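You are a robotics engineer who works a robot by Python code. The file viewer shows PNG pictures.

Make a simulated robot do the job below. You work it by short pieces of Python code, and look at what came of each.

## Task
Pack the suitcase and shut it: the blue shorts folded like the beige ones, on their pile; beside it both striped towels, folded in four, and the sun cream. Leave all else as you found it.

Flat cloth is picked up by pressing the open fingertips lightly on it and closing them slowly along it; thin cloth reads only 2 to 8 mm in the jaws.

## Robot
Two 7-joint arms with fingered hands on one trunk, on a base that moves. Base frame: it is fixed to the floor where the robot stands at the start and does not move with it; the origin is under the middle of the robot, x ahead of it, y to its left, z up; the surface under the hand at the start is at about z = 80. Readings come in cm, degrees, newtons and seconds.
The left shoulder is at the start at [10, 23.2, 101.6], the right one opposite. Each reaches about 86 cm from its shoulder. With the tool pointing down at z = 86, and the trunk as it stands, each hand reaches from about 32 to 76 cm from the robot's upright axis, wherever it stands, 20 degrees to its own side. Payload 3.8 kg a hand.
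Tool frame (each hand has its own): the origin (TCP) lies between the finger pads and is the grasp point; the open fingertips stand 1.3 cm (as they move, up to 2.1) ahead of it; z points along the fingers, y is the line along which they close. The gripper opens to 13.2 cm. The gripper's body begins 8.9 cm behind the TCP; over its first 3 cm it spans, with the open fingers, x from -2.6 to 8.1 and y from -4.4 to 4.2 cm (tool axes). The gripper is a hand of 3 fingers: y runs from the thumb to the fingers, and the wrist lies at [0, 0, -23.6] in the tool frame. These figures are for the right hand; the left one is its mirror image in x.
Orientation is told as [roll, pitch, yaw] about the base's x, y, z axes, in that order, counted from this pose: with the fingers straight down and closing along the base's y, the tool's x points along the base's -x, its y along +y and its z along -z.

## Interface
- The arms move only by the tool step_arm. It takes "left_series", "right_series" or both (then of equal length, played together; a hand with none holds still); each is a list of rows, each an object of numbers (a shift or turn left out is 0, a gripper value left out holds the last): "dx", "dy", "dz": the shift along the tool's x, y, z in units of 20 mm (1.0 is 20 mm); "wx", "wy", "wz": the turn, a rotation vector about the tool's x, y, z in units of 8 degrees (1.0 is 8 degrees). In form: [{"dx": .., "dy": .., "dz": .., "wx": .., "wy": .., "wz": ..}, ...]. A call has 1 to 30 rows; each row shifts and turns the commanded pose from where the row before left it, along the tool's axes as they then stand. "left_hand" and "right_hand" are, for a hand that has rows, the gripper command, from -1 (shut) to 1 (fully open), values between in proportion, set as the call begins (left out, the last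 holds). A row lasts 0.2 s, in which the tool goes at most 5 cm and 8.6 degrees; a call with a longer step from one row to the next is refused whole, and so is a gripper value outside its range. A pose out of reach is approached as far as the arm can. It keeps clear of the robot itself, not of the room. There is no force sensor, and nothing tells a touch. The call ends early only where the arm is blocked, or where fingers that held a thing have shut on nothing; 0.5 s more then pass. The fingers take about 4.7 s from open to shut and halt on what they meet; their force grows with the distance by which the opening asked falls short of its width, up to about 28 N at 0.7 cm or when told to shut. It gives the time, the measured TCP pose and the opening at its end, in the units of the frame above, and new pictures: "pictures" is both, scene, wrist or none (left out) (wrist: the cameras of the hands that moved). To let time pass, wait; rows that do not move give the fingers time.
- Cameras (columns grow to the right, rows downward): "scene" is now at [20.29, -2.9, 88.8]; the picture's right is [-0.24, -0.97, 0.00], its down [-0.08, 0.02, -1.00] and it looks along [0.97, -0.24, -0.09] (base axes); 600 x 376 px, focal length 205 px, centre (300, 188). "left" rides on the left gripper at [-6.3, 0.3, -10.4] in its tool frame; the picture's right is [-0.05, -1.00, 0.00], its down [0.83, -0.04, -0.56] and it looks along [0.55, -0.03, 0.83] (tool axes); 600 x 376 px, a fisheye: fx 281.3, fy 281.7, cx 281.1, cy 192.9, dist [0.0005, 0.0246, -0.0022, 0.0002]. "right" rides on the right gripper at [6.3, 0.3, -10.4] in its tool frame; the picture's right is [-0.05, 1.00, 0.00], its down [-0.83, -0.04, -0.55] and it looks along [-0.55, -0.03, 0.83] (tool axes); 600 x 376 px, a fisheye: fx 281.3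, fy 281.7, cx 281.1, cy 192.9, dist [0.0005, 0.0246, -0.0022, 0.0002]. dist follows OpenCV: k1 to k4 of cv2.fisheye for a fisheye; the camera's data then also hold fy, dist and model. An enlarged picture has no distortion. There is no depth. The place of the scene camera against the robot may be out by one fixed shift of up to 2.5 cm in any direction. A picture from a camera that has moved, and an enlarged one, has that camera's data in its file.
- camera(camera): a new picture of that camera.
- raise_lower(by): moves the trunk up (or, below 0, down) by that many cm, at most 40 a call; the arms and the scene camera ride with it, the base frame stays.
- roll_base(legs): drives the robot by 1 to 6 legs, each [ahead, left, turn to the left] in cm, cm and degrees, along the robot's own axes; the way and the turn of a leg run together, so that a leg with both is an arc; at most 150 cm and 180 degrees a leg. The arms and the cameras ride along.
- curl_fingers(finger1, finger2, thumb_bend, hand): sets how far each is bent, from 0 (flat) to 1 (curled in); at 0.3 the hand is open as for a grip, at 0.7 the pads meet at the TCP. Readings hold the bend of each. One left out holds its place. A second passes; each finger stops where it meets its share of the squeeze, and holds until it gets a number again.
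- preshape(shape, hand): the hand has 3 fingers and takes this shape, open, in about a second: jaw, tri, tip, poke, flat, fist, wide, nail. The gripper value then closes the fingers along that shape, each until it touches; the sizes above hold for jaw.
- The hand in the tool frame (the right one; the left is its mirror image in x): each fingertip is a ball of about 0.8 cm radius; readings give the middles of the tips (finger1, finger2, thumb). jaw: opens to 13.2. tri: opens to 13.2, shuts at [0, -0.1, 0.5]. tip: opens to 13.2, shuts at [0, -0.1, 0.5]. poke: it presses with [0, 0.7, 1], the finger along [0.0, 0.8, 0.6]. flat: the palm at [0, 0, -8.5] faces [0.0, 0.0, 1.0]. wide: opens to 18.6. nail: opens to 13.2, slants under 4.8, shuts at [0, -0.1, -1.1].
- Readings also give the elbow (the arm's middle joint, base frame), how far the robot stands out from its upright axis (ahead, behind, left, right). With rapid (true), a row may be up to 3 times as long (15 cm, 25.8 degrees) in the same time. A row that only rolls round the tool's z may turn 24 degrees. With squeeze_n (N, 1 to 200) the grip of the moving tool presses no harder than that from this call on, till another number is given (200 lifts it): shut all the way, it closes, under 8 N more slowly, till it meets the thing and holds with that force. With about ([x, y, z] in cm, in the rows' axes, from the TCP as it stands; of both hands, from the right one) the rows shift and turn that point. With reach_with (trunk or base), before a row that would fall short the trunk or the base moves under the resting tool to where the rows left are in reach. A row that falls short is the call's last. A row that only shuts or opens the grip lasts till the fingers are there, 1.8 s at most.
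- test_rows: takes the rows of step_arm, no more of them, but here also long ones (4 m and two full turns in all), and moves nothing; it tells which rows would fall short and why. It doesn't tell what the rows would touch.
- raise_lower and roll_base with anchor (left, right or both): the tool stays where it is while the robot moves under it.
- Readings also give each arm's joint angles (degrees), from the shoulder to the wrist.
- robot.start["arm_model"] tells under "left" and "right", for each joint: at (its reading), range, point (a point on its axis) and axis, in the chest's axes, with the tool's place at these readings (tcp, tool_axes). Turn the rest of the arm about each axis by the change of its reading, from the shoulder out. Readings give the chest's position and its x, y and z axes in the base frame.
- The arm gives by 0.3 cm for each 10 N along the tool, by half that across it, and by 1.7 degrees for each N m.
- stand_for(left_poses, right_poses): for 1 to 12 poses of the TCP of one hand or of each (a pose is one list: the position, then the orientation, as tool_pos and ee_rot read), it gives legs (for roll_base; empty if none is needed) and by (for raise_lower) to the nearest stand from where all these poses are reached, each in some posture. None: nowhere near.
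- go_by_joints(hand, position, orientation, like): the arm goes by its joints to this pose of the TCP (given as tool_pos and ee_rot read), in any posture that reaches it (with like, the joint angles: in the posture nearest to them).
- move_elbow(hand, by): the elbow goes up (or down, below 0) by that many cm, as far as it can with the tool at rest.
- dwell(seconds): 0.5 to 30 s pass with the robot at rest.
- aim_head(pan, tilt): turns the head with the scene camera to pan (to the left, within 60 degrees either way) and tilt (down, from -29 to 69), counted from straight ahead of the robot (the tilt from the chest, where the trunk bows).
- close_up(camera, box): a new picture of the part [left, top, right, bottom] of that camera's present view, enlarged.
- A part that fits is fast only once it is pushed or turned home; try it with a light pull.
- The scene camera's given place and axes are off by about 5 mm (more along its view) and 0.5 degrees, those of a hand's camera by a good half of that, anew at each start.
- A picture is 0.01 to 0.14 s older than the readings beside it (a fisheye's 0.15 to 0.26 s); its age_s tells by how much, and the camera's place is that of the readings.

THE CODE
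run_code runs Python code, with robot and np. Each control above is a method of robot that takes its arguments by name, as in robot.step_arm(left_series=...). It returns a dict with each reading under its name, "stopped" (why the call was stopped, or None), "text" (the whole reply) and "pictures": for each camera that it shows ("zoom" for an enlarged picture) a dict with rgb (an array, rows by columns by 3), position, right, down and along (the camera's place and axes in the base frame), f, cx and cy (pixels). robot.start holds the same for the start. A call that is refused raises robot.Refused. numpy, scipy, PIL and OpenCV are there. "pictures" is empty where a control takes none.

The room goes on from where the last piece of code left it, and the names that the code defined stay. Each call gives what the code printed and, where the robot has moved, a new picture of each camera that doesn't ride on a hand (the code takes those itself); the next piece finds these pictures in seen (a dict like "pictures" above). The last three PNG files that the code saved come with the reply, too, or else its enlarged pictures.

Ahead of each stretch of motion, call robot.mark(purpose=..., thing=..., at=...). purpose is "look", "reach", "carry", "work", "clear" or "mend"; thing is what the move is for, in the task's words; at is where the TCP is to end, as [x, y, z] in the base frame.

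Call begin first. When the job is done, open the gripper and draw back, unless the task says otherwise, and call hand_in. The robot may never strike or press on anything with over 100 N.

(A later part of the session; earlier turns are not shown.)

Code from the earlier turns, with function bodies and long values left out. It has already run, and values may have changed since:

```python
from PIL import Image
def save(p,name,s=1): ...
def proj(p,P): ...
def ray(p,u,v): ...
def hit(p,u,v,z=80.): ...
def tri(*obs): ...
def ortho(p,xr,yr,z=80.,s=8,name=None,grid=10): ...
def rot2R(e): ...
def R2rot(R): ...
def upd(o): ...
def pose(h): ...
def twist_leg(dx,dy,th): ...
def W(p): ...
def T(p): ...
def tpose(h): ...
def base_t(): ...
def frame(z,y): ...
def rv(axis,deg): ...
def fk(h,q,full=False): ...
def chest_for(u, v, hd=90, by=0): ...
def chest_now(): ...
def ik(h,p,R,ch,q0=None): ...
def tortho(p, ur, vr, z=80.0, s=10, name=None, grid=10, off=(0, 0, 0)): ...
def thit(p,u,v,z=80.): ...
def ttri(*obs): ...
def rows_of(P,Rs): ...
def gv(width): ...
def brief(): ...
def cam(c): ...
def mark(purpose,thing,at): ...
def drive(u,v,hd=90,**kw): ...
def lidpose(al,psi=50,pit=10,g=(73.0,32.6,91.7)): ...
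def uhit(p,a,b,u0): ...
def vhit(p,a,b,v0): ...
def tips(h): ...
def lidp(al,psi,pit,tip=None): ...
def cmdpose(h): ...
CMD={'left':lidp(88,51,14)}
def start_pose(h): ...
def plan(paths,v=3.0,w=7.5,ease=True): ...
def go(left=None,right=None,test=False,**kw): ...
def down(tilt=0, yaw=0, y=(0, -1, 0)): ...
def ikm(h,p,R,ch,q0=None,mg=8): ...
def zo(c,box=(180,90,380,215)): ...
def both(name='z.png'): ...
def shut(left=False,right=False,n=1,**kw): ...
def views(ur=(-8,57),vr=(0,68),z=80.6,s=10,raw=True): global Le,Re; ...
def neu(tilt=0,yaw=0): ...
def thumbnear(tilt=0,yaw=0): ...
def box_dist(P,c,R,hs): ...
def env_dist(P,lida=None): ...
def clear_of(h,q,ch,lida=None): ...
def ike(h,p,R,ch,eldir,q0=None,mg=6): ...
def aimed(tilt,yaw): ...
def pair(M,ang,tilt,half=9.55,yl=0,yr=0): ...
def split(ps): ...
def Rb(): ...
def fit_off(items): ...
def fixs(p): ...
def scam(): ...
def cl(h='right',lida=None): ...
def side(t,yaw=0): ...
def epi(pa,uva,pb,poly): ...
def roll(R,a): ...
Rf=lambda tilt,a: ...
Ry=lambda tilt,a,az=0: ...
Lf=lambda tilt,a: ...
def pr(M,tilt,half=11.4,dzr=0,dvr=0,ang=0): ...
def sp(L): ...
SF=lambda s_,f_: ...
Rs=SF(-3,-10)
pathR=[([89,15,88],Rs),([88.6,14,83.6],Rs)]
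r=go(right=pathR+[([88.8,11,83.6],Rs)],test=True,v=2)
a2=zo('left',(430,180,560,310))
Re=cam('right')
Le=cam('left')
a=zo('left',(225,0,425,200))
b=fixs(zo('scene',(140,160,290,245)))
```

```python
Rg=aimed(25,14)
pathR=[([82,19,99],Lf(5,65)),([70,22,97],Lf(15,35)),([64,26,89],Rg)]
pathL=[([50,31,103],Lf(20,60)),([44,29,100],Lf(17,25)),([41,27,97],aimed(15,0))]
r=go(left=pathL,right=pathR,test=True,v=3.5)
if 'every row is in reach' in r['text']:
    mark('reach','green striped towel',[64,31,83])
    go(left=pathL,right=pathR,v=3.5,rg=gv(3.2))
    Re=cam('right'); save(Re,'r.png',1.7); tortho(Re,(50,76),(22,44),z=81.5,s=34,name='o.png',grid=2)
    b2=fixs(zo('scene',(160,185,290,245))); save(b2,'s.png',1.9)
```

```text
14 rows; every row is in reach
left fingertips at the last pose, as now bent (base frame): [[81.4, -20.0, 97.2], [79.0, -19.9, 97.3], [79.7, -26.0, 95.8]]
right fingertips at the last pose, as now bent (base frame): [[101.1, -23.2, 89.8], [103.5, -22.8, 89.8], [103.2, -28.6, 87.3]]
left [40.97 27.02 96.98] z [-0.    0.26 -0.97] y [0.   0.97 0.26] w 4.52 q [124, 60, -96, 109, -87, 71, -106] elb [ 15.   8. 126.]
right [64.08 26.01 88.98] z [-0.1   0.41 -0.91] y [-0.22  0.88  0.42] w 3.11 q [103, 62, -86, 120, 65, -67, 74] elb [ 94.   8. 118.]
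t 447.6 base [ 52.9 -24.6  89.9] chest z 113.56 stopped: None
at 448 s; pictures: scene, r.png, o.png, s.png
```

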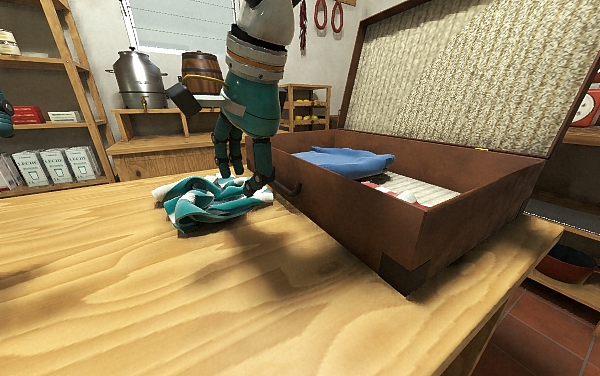

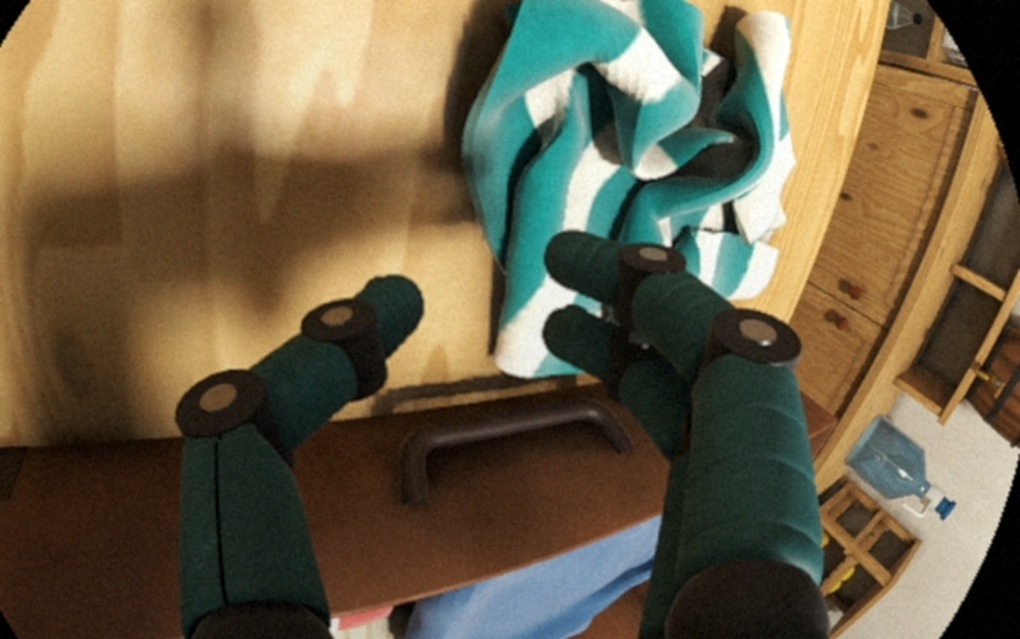

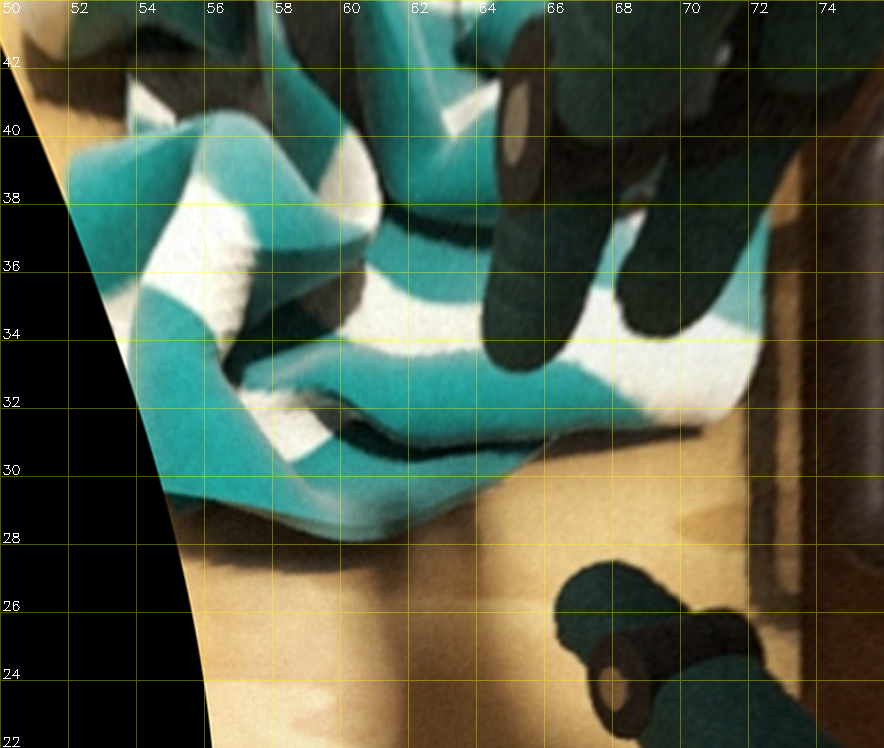

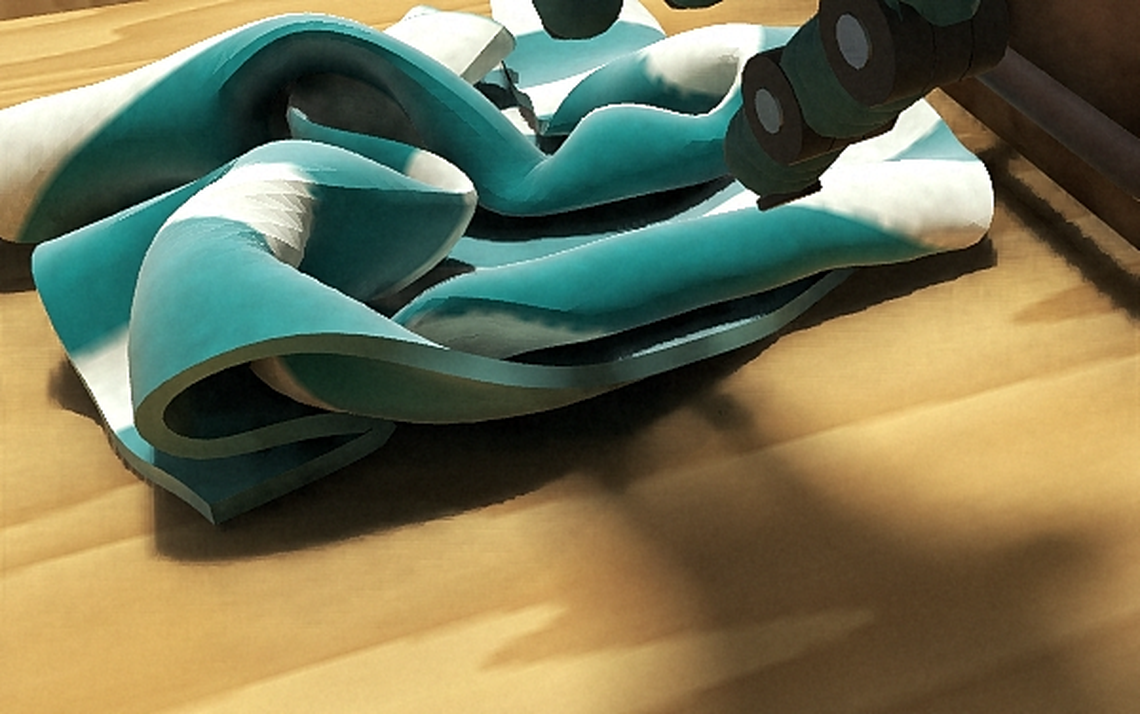

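```python
hem=np.array([(300,345),(380,348),(450,365),(520,373),(600,377),(680,352),(760,330),(810,298),(850,270)])/1.9
for P in [(57,29.1),(59,28.5),(61,28.15),(62.5,28.6),(64,29.35),(65.3,30.3),(66,30.9)]:
    uv=proj(Re,W(np.array([*P,81.5]))); print(P,epi(Re,uv,b2,hem))
print('G1',thit(b2,216/1.9,524/1.9,80.0),'Zfold',thit(b2,392/1.9,432/1.9,80.4),'edge',thit(b2,120/1.9,455/1.9,80.2))
print('hem end',thit(b2,850/1.9,272/1.9,80.3),thit(b2,770/1.9,338/1.9,80.1))
uv=proj(Re,W(np.array([69.2,31.6,81.5]))); print('roll',ttri((Re,*uv),(b2,935/1.9,250/1.9)))
```

```text
(57, 29.1) (array([57.19, 28.17, 83.34]), [0.01, 0.01])
(59, 28.5) (array([58.98, 28.  , 82.56]), [0.01, 0.01])
(61, 28.15) (array([60.96, 28.06, 81.71]), [0.01, 0.01])
(62.5, 28.6) (array([62.57, 28.78, 81.11]), [0.01, 0.01])
(64, 29.35) (array([64.25, 29.8 , 80.64]), [0.01, 0.01])
(65.3, 30.3) (array([65.84, 31.14, 80.04]), [0.01, 0.01])
(66, 30.9) (array([66.68, 31.87, 79.91]), [0.0, 0.0])
G1 [54.8  28.82 80.  ] Zfold [57.97 29.86 80.4 ] edge [53.35 31.97 80.2 ]
hem end [68.06 32.16 80.3 ] [65.61 30.38 80.1 ]
roll (array([70.19, 32.54, 80.1 ]), [0.11, 0.11])
at 448 s; pictures: none, as the robot has not moved
```

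```python
Rg=aimed(20,15); n=np.array([-0.26,0.966,0]); H=np.array([62.2,28.6,0])
go(right=[(H+0.1*n+[0,0,85],Rg),(H+0.3*n+[0,0,82.35],Rg)],v=[1.8,1.0])
a1=zo('right',(180,70,400,270))
go(right=[(H+1.5*n+[0,0,81.9],Rg)],rg=-1,v=0.25,quiet=True)
o=shut(right=True); brief()
mark('work','green striped towel',[64,20,86])
go(right=[(H+0.5*n+[0,0,85],Rg)],v=1.2)
a2=zo('right',(180,70,400,270)); Image.fromarray(np.hstack([a1['rgb'],a2['rgb']])).save('z.png')
b2=fixs(zo('scene',(150,165,300,250))); save(b2,'s.png',1.7)
```

```text
left [40.96 27.04 97.01] z [-0.    0.26 -0.97] y [0.   0.97 0.26] w 4.52 q [124, 60, -96, 109, -87, 71, -105] elb [ 15.   8. 127.]
right [62.16 28.91 82.42] z [-0.09  0.33 -0.94] y [-0.24  0.91  0.34] w 3.13 q [99, 53, -89, 105, 67, -63, 67] elb [ 91.  11. 114.]
t 449.2 base [ 52.9 -24.6  89.9] chest z 113.51 stopped: None
left [40.96 27.02 96.98] z [-0.    0.26 -0.97] y [0.   0.97 0.26] w 4.52 q [124, 60, -96, 109, -87, 71, -105] elb [ 15.   8. 127.]
right [61.9  30.15 82.11] z [-0.09  0.33 -0.94] y [-0.24  0.91  0.35] w 0.0 q [99, 51, -89, 102, 67, -62, 65] elb [ 90.  11. 114.]
t 451.3 base [ 52.9 -24.6  89.9] chest z 113.51 stopped: None
left [40.97 27.06 96.96] z [-0.    0.26 -0.97] y [0.   0.97 0.26] w 4.52 q [124, 60, -97, 109, -87, 70, -106] elb [ 15.   8. 127.]
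right [62.15 29.07 84.96] z [-0.09  0.33 -0.94] y [-0.24  0.91  0.34] w 0.0 q [102, 54, -88, 106, 70, -64, 66] elb [ 91.  11. 116.]
t 452.7 base [ 52.9 -24.6  89.9] chest z 113.69 stopped: None
at 453 s; pictures: scene, z.png, s.png
```

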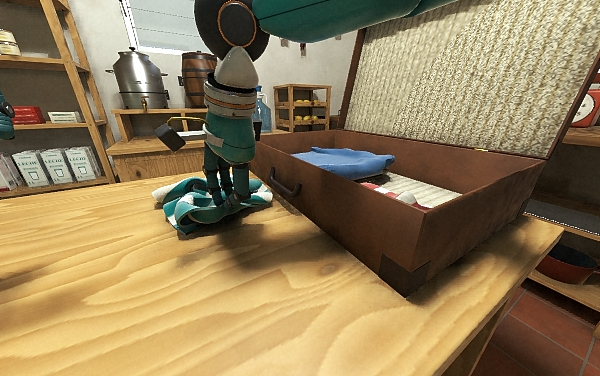

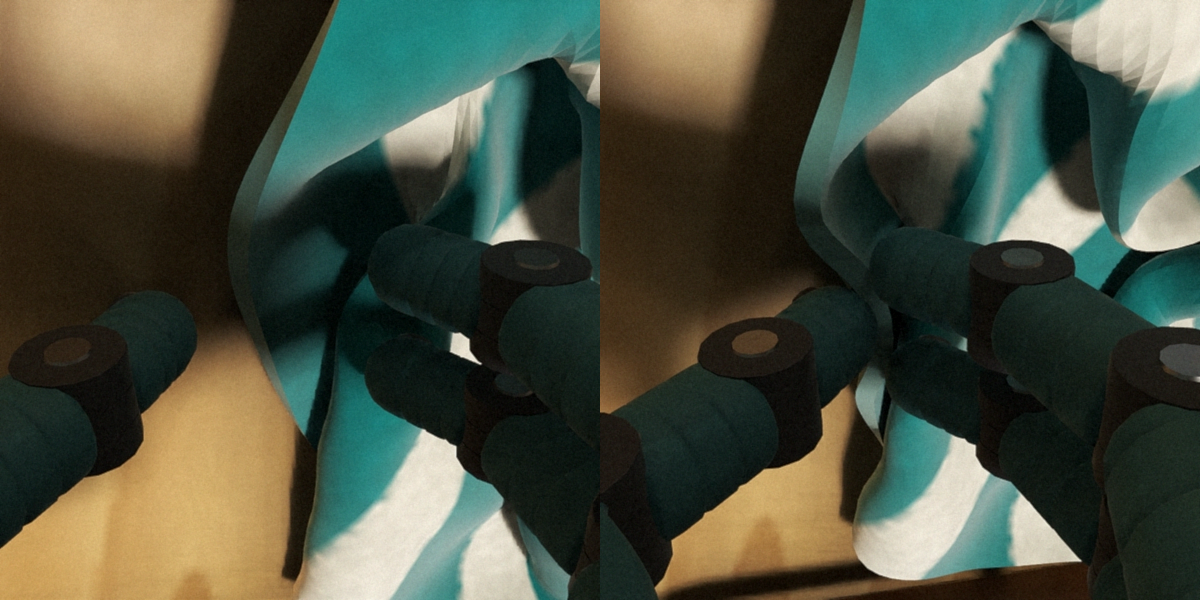

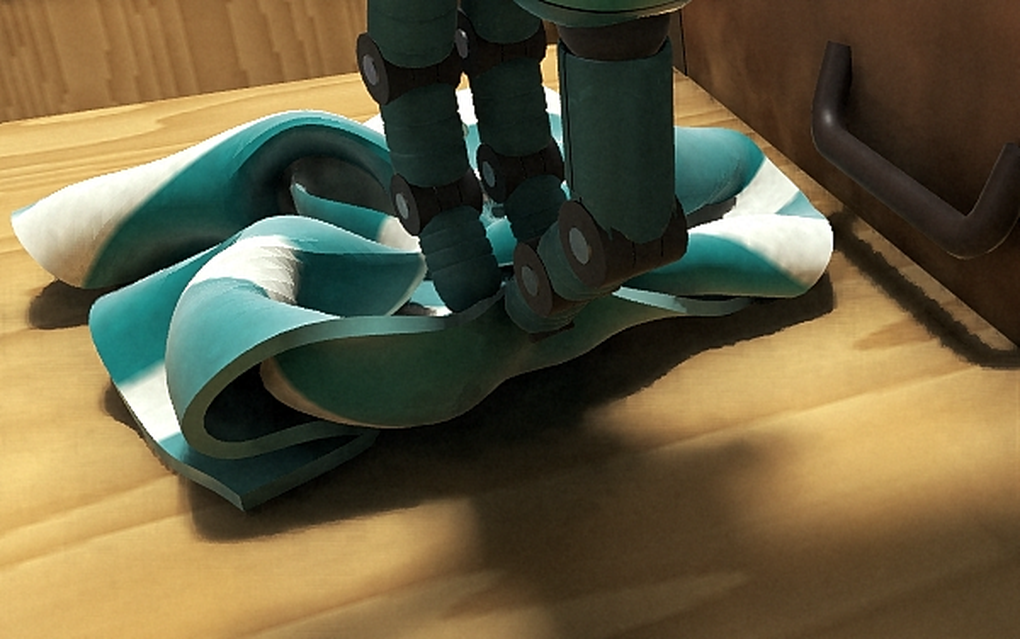

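```python
go(right=[([64.5,26,90],aimed(25,8)),([66.5,21,92],aimed(32,0))],v=1.6)
b2=fixs(zo('scene',(130,130,330,270))); save(b2,'s.png',1.7)
views((44,78),(12,46),z=81,s=18,raw=False); save(Le,'l.png',1.5)
```

```text
left [40.98 27.05 97.03] z [-0.    0.26 -0.97] y [0.   0.97 0.26] w 4.52 q [124, 60, -96, 109, -87, 71, -106] elb [ 15.   8. 127.]
right [66.58 21.   91.94] z [ 0.    0.53 -0.85] y [-0.    0.85  0.53] w 0.0 q [105, 65, -86, 136, 56, -80, 100] elb [ 96.   7. 119.]
t 455.0 base [ 52.9 -24.6  89.9] chest z 113.59 stopped: None
at 455 s; pictures: scene, s.png, o.png, l.png
```

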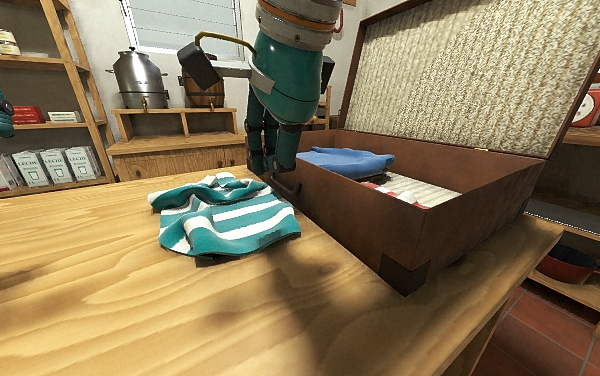

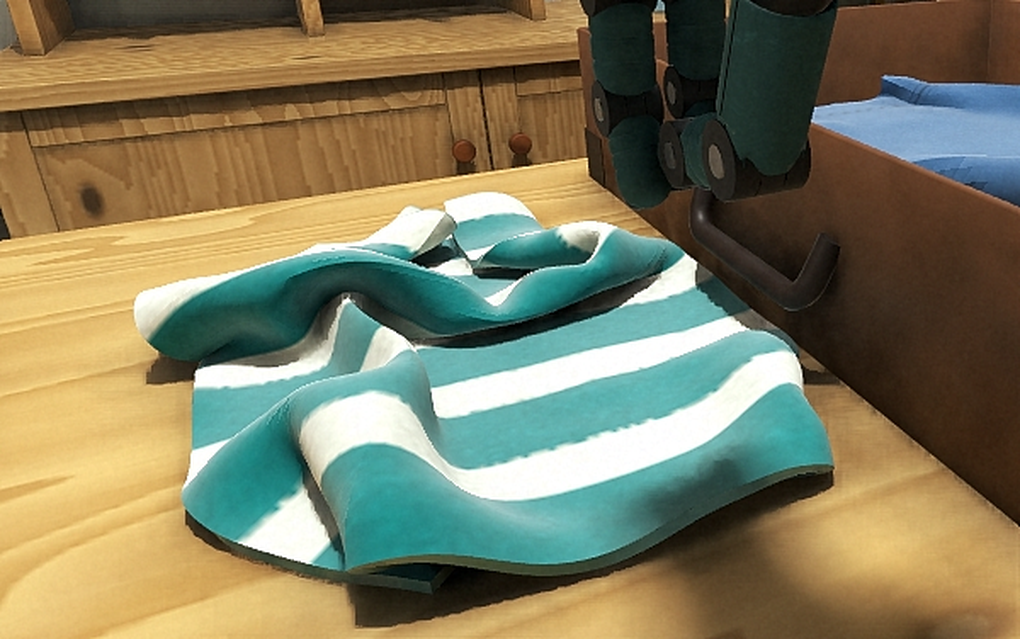

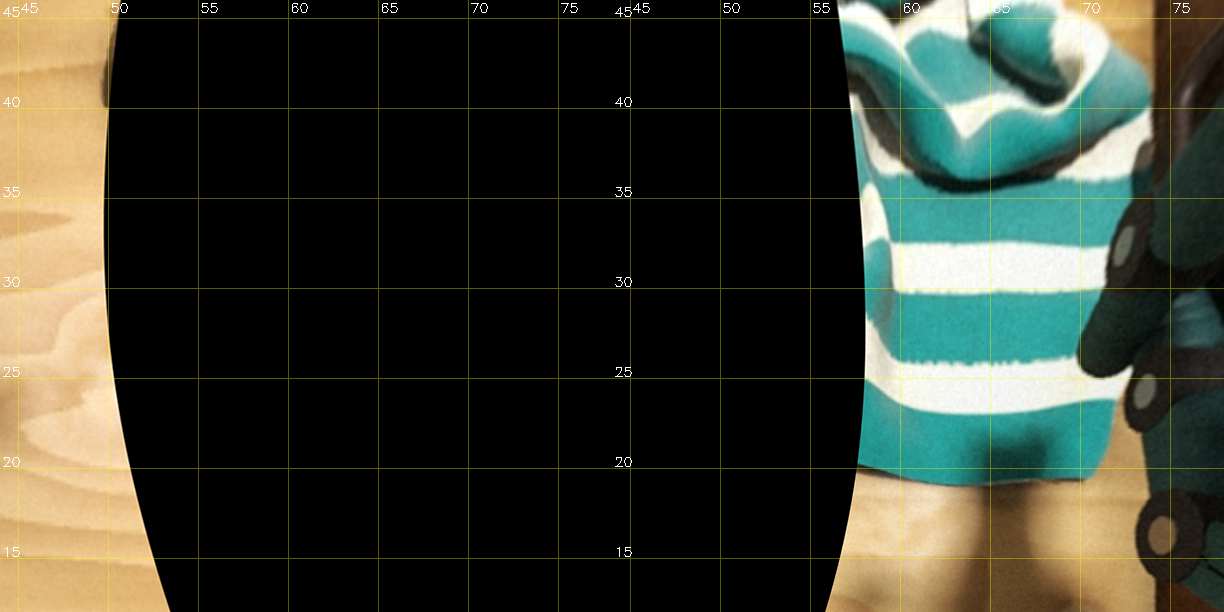

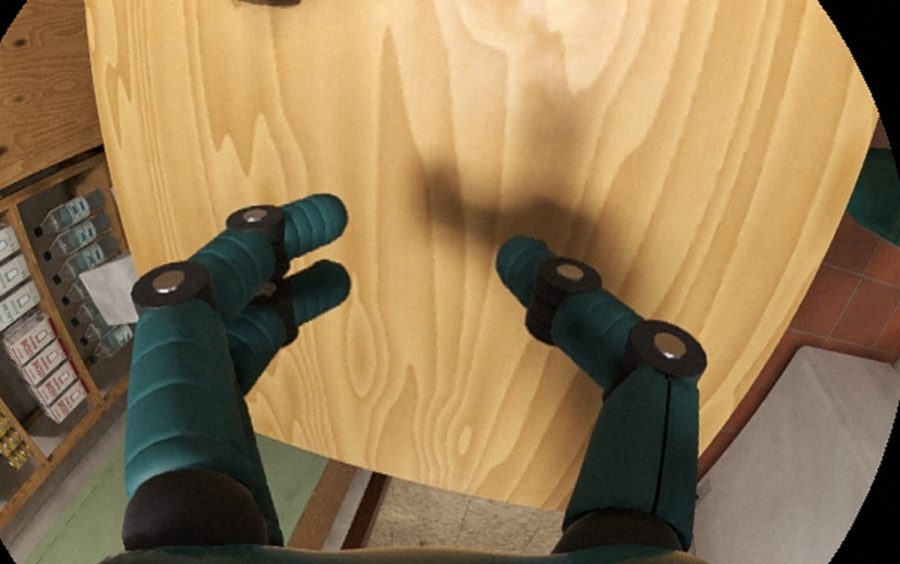

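```python
Rg=aimed(5,0)
mark('reach','green striped towel',[68,21.3,81.4])
go(right=[([67.5,21,88],aimed(16,0)),([68,21.3,85.5],Rg)],rg=gv(4.5),v=1.0,w=4)
Re=cam('right'); tortho(Re,(56,78),(12,34),z=80.9,s=34,name='o.png',grid=2)
b2=fixs(zo('scene',(240,190,330,260))); save(b2,'s.png',1.5)
```

```text
left [40.97 27.05 97.03] z [-0.    0.26 -0.97] y [0.   0.97 0.26] w 4.52 q [124, 60, -96, 109, -87, 71, -105] elb [ 15.   8. 127.]
right [68.09 21.29 85.45] z [ 0.01  0.09 -1.  ] y [-0.    1.    0.09] w 4.59 q [102, 62, -87, 114, 85, -73, 75] elb [ 95.   8. 117.]
t 457.0 base [ 52.9 -24.6  89.9] chest z 113.46 stopped: None
at 457 s; pictures: scene, o.png, s.png
```

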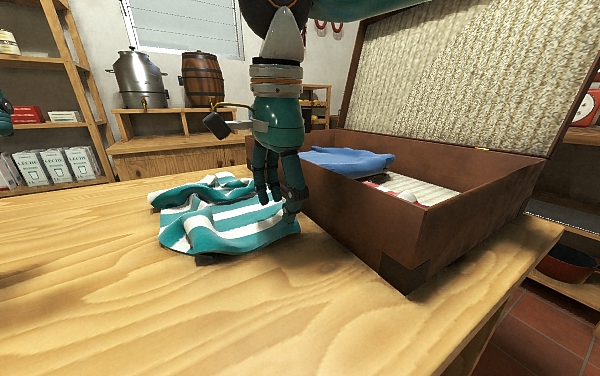

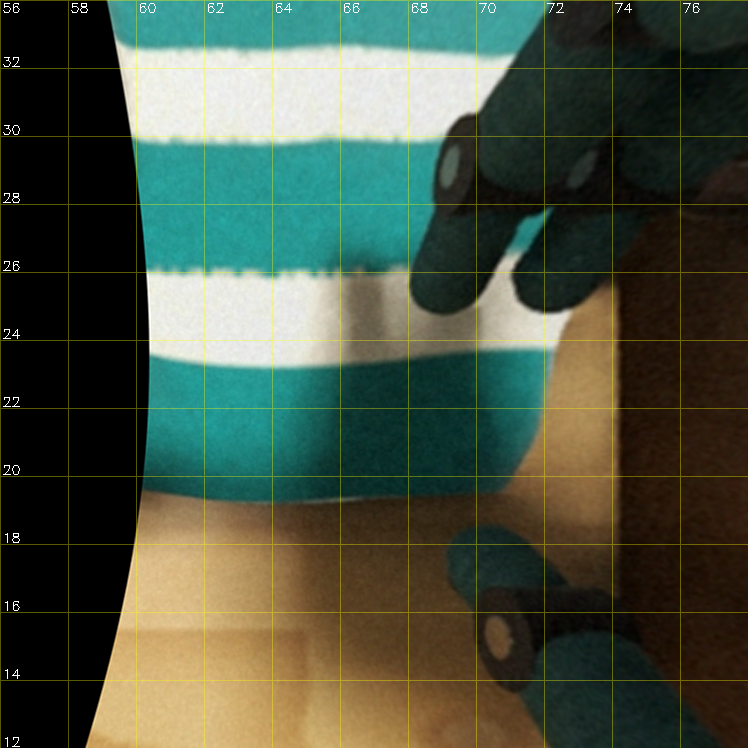

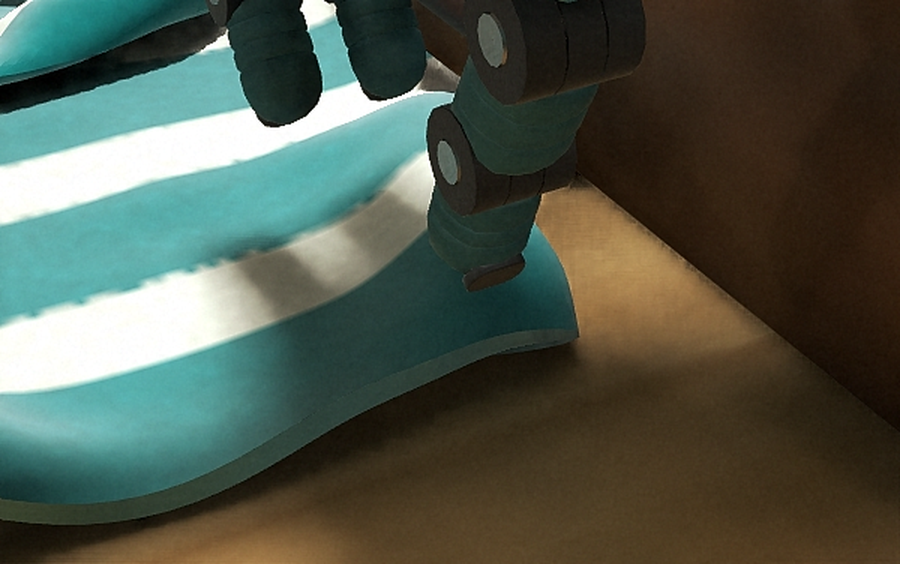

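```python
b3=fixs(zo('scene',(275,218,310,245))); save(b3,'s.png',1.5)
a3=zo('right',(230,110,380,230)); save(a3,'r.png',1.4)
b4=fixs(zo('scene',(150,215,250,275))); save(b4,'z.png',1.6)
```

```text
at 457 s; pictures: s.png, r.png, z.png
```

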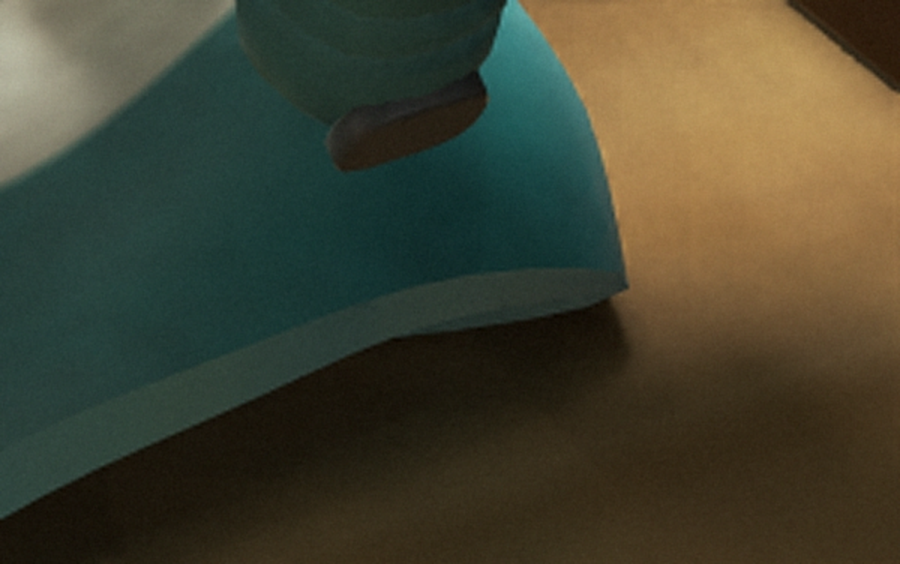

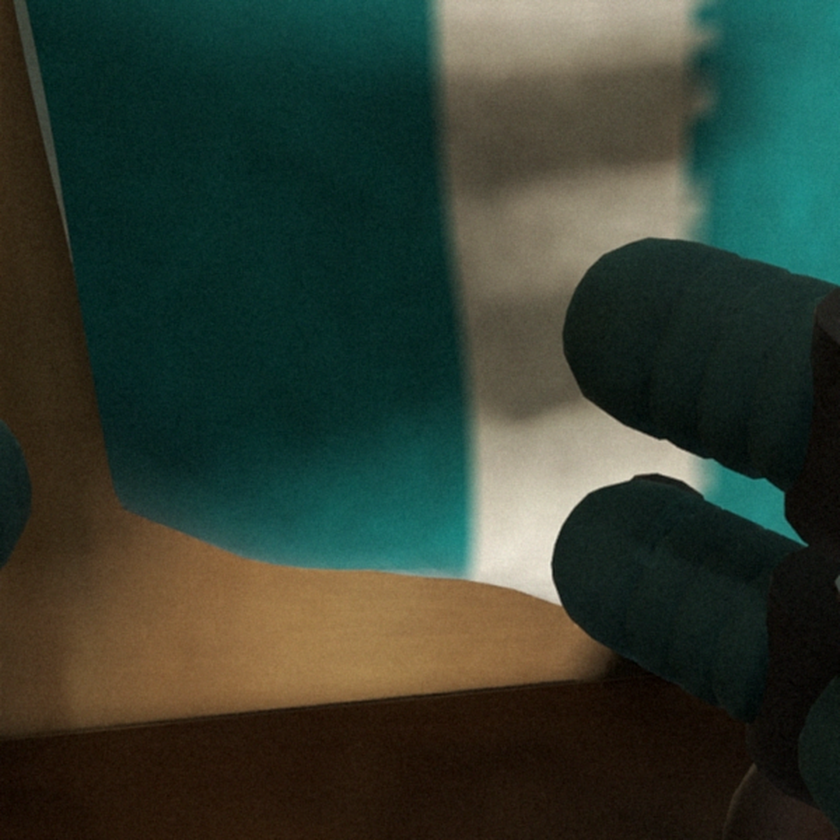

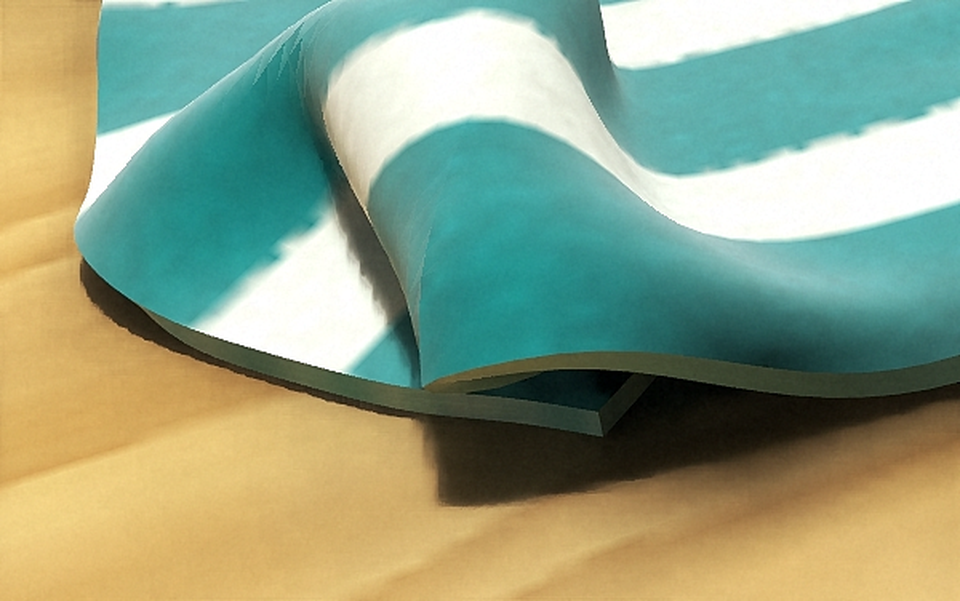

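```python
go(right=[([68.5,21.3,81.45],Rg)],v=1.2)
o=shut(right=True); brief()
mark('work','green striped towel',[70,17,97])
go(right=[([68.5,21,86],aimed(8,0))],v=1.5)
a2=zo('right',(180,70,400,270)); save(a2,'z.png',1.1)
b2=fixs(zo('scene',(140,150,330,275))); save(b2,'s.png',1.6)
```

```text
left [40.96 26.98 97.02] z [-0.    0.26 -0.97] y [0.   0.97 0.26] w 4.52 q [124, 60, -96, 109, -87, 71, -105] elb [ 15.   8. 127.]
right [68.58 21.27 81.76] z [ 0.    0.09 -1.  ] y [-0.    1.    0.09] w 4.61 q [98, 61, -89, 113, 80, -70, 75] elb [ 95.   8. 115.]
t 458.4 base [ 52.9 -24.7  89.9] chest z 113.48 stopped: None
left [40.97 27.02 97.03] z [-0.    0.26 -0.97] y [0.   0.97 0.26] w 4.52 q [124, 60, -96, 109, -87, 71, -105] elb [ 15.   8. 127.]
right [68.61 21.5  81.72] z [ 0.   0.1 -1. ] y [-0.   1.   0.1] w 0.23 q [98, 61, -89, 113, 80, -70, 75] elb [ 95.   8. 115.]
t 461.4 base [ 52.9 -24.6  89.9] chest z 113.47 stopped: None
left [40.96 27.04 97.03] z [-0.    0.26 -0.97] y [0.   0.97 0.26] w 4.52 q [124, 60, -96, 109, -87, 71, -105] elb [ 15.   8. 126.]
right [68.61 20.92 85.96] z [ 0.01  0.14 -0.99] y [0.   0.99 0.14] w 0.22 q [102, 64, -88, 118, 81, -73, 78] elb [ 95.   8. 118.]
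t 462.8 base [ 52.9 -24.6  89.9] chest z 113.51 stopped: None
at 463 s; pictures: scene, z.png, s.png
```

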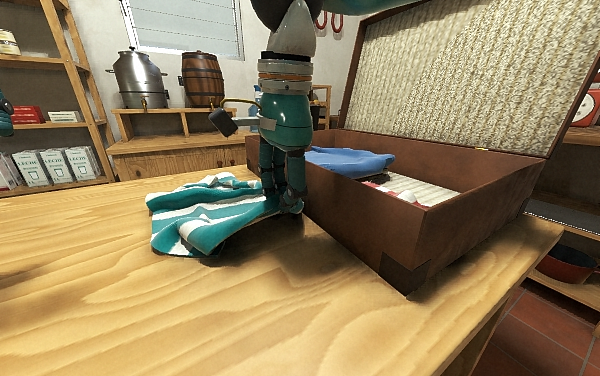

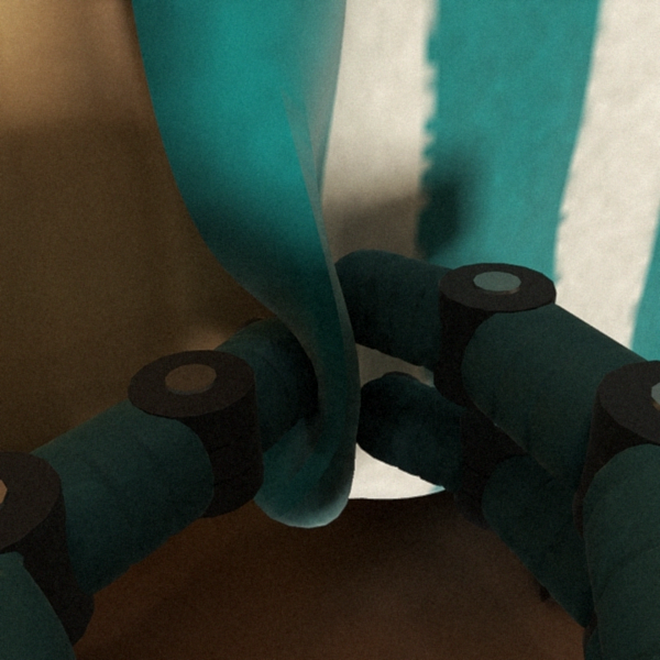

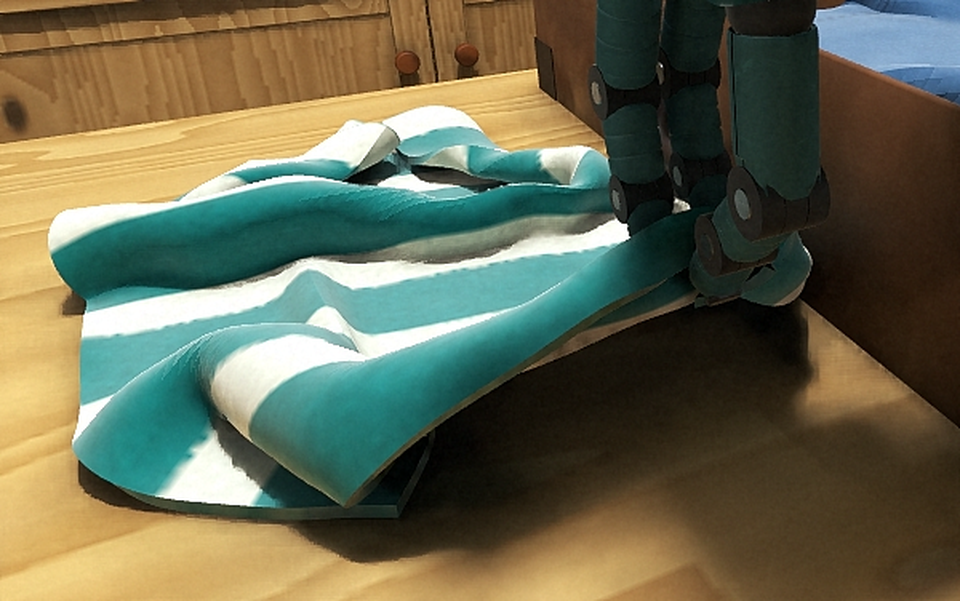

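```python
pathR=[([69,18.5,92],aimed(15,0)),([71,15,97],aimed(25,0))]
pathL=[([45,24,97],aimed(14,0)),([49,20,96],aimed(12,0))]
r=go(left=pathL,right=pathR,test=True,v=1.8)
if 'every row is in reach' in r['text']:
    go(left=pathL,right=pathR,v=1.8)
    b2=fixs(zo('scene',(120,130,340,290))); save(b2,'s.png',1.7)
    views((42,78),(8,46),z=80.8,s=17,raw=False)
```

```text
9 rows; every row is in reach
left fingertips at the last pose, as now bent (base frame): [[88.8, -27.6, 96.1], [86.4, -27.5, 96.1], [87.1, -33.7, 95.0]]
right fingertips at the last pose, as now bent (base frame): [[107.8, -36.2, 96.9], [110.2, -36.2, 97.2], [108.9, -37.8, 96.4]]
left [48.97 20.02 96.02] z [-0.    0.21 -0.98] y [0.   0.98 0.21] w 4.52 q [127, 49, -95, 114, -85, 72, -90] elb [ 21.  11. 128.]
right [71.12 15.05 96.98] z [ 0.01  0.42 -0.91] y [-0.    0.91  0.42] w 0.22 q [69, 58, -29, 144, 69, -116, 82] elb [ 98.   4. 105.]
t 466.2 base [ 52.9 -24.7  89.9] chest z 113.62 stopped: None
at 467 s; pictures: scene, s.png, o.png
```

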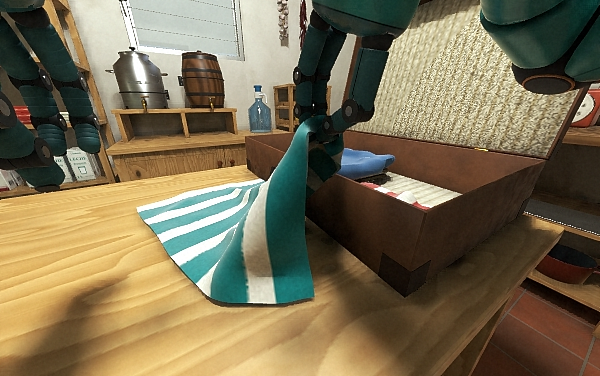

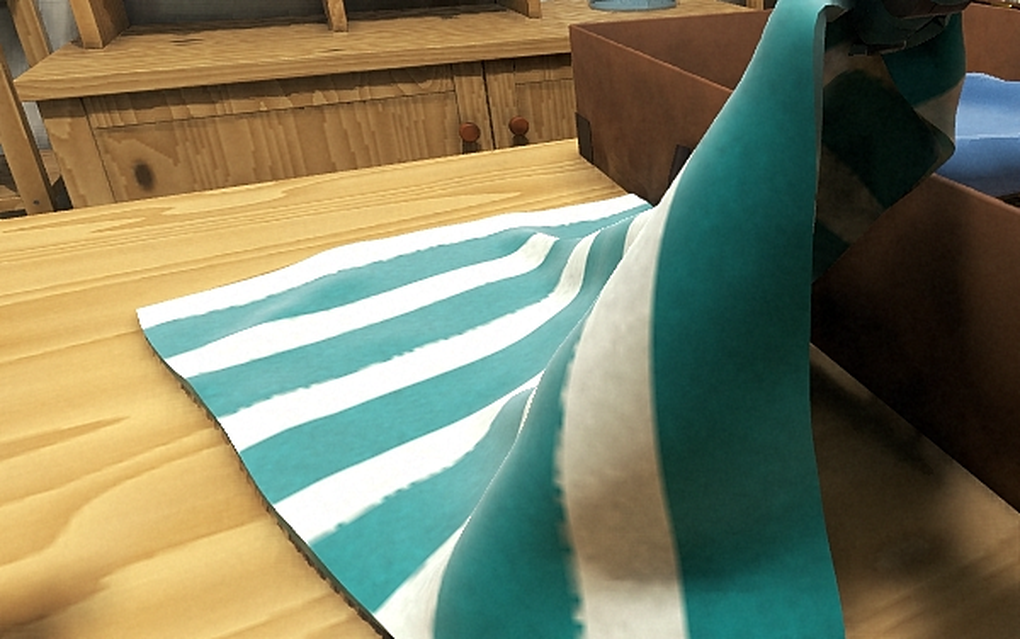

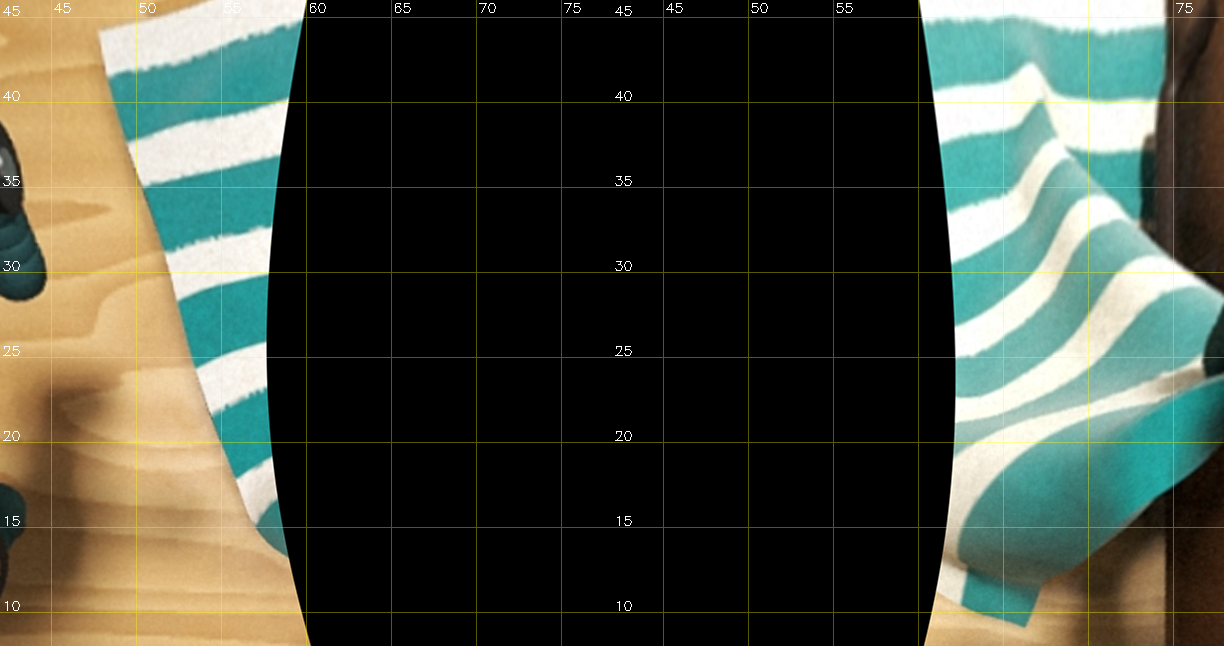

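```python
RLg=aimed(4,62)
pathR=[([69,23,96.5],aimed(15,5)),([67,29,93],aimed(8,12)),([67,29,93],aimed(8,12))]
pathL=[([52,15,93],aimed(8,25)),([58,11.5,88],aimed(5,52)),([64.3,12,85.5],RLg)]
r=go(left=pathL,right=pathR,test=True,v=2)
if 'every row is in reach' in r['text']:
    mark('reach','green striped towel',[64.5,12,81.4])
    go(left=pathL,right=pathR,v=2); print(cl())
    b2=fixs(zo('scene',(200,200,400,330))); save(b2,'s.png',1.7)
    views((52,78),(2,30),z=80.6,s=24,raw=False)
```

```text
13 rows; every row is in reach
left fingertips at the last pose, as now bent (base frame): [[99.9, -37.2, 85.1], [98.7, -39.3, 85.2], [104.6, -41.6, 84.9]]
right fingertips at the last pose, as now bent (base frame): [[104.7, -22.2, 92.5], [107.0, -21.5, 92.8], [106.1, -23.7, 92.6]]
left [64.35 11.97 85.47] z [-0.07  0.03 -1.  ] y [-0.88  0.47  0.07] w 4.52 q [122, 15, -97, 92, -79, 70, -19] elb [ 38.  12. 121.]
right [67.07 28.97 92.95] z [-0.03  0.14 -0.99] y [-0.2   0.97  0.14] w 0.2 q [86, 51, -50, 98, 76, -99, 49] elb [ 92.  10. 110.]
t 469.8 base [ 52.9 -24.6  89.9] chest z 113.59 stopped: None
({'lid': 16.2, 'wall': 10.5, 'table': 19.1}, array([ 92.,  10., 110.]))
at 470 s; pictures: scene, s.png, o.png
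```

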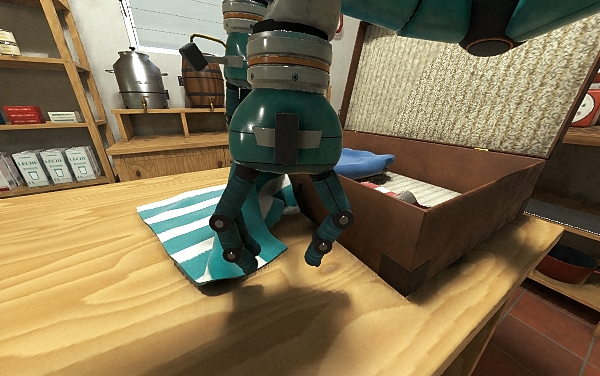

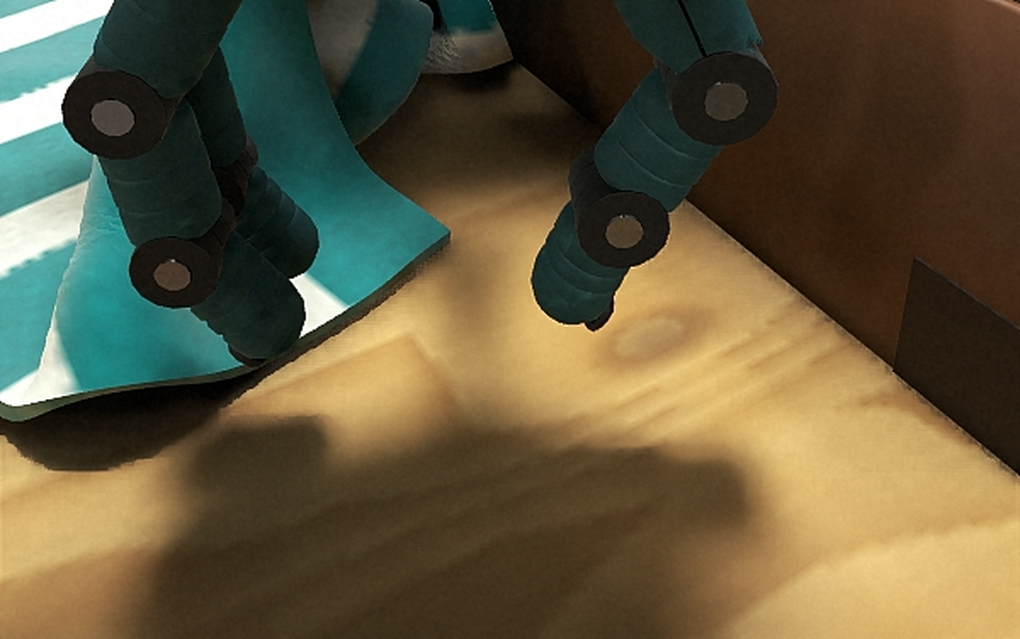

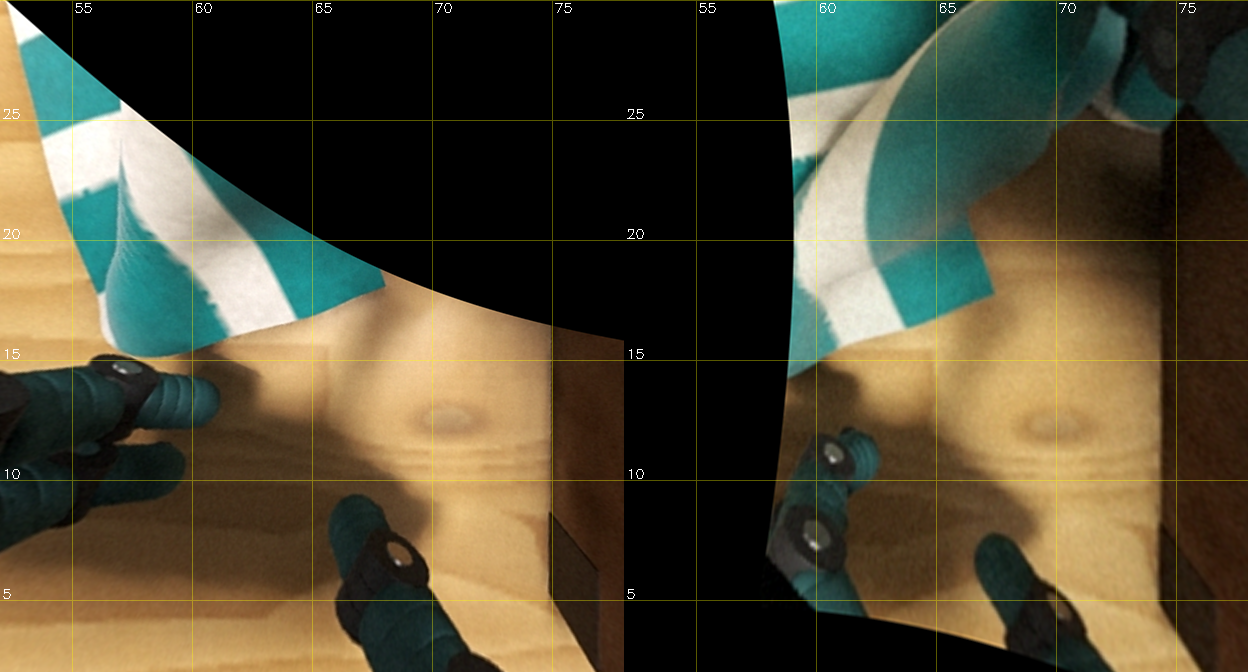

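```python
pathR=[([65,30,104],Ry(18,-10)),([61,32,117],Ry(28,-50)),([59,37,128.5],Ry(34,-90))]
pathL=[([56,12,92],Lf(12,70)),([50,16,102],Lf(35,85)),([49,20,110],neu(56,0))]
r=go(left=pathL,right=pathR,test=True,v=3)
if 'every row is in reach' in r['text']:
    mark('work','green striped towel',[59,37,128.5])
    go(left=pathL,right=pathR,v=3,w=6.5,lg=gv(3))
    drive(28,-27,90); CMD.clear(); brief()
    upd(robot.aim_head(pan=-8,tilt=0))
    ps=scam(); save(ps,'s.png',1.7); Le=cam('left'); save(Le,'l.png',1.5); Re=cam('right'); save(Re,'r.png',1.3)
```

```text
16 rows; every row is in reach
left fingertips at the last pose, as now bent (base frame): [[84.3, -29.3, 110.7], [84.3, -30.7, 108.8], [90.5, -30.6, 109.8]]
right fingertips at the last pose, as now bent (base frame): [[99.9, -13.4, 128.6], [100.1, -15.5, 127.4], [98.2, -14.4, 128.2]]
left [ 48.98  20.03 110.04] z [ 0.    0.83 -0.56] y [-1.  0.  0.] w 3.13 q [150, 49, -101, 138, -114, 83, 34] elb [ 23.   5. 138.]
right [ 59.01  36.93 128.44] z [-0.    0.56 -0.83] y [1. 0. 0.] w 0.23 q [132, 40, -56, 63, 74, -104, 139] elb [ 79.  10. 131.]
t 473.7 base [ 52.9 -24.6  89.9] chest z 113.56 stopped: None
drive: [ 27.6 -27.   89.9] None head pan, tilt: [-30.0, 22.1]
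left [ 23.69  17.64 110.02] z [-0.    0.83 -0.56] y [-1.  0.  0.] w 3.13 q [150, 49, -101, 138, -114, 83, 34] elb [ -2.   2. 138.]
right [ 33.73  34.62 128.46] z [ 0.    0.56 -0.83] y [ 1. -0.  0.] w 0.23 q [132, 40, -56, 63, 74, -104, 140] elb [ 54.   8. 131.]
t 477.0 base [ 27.6 -27.   89.9] chest z 113.54 stopped: None
at 480 s; pictures: scene, s.png, l.png, r.png
```

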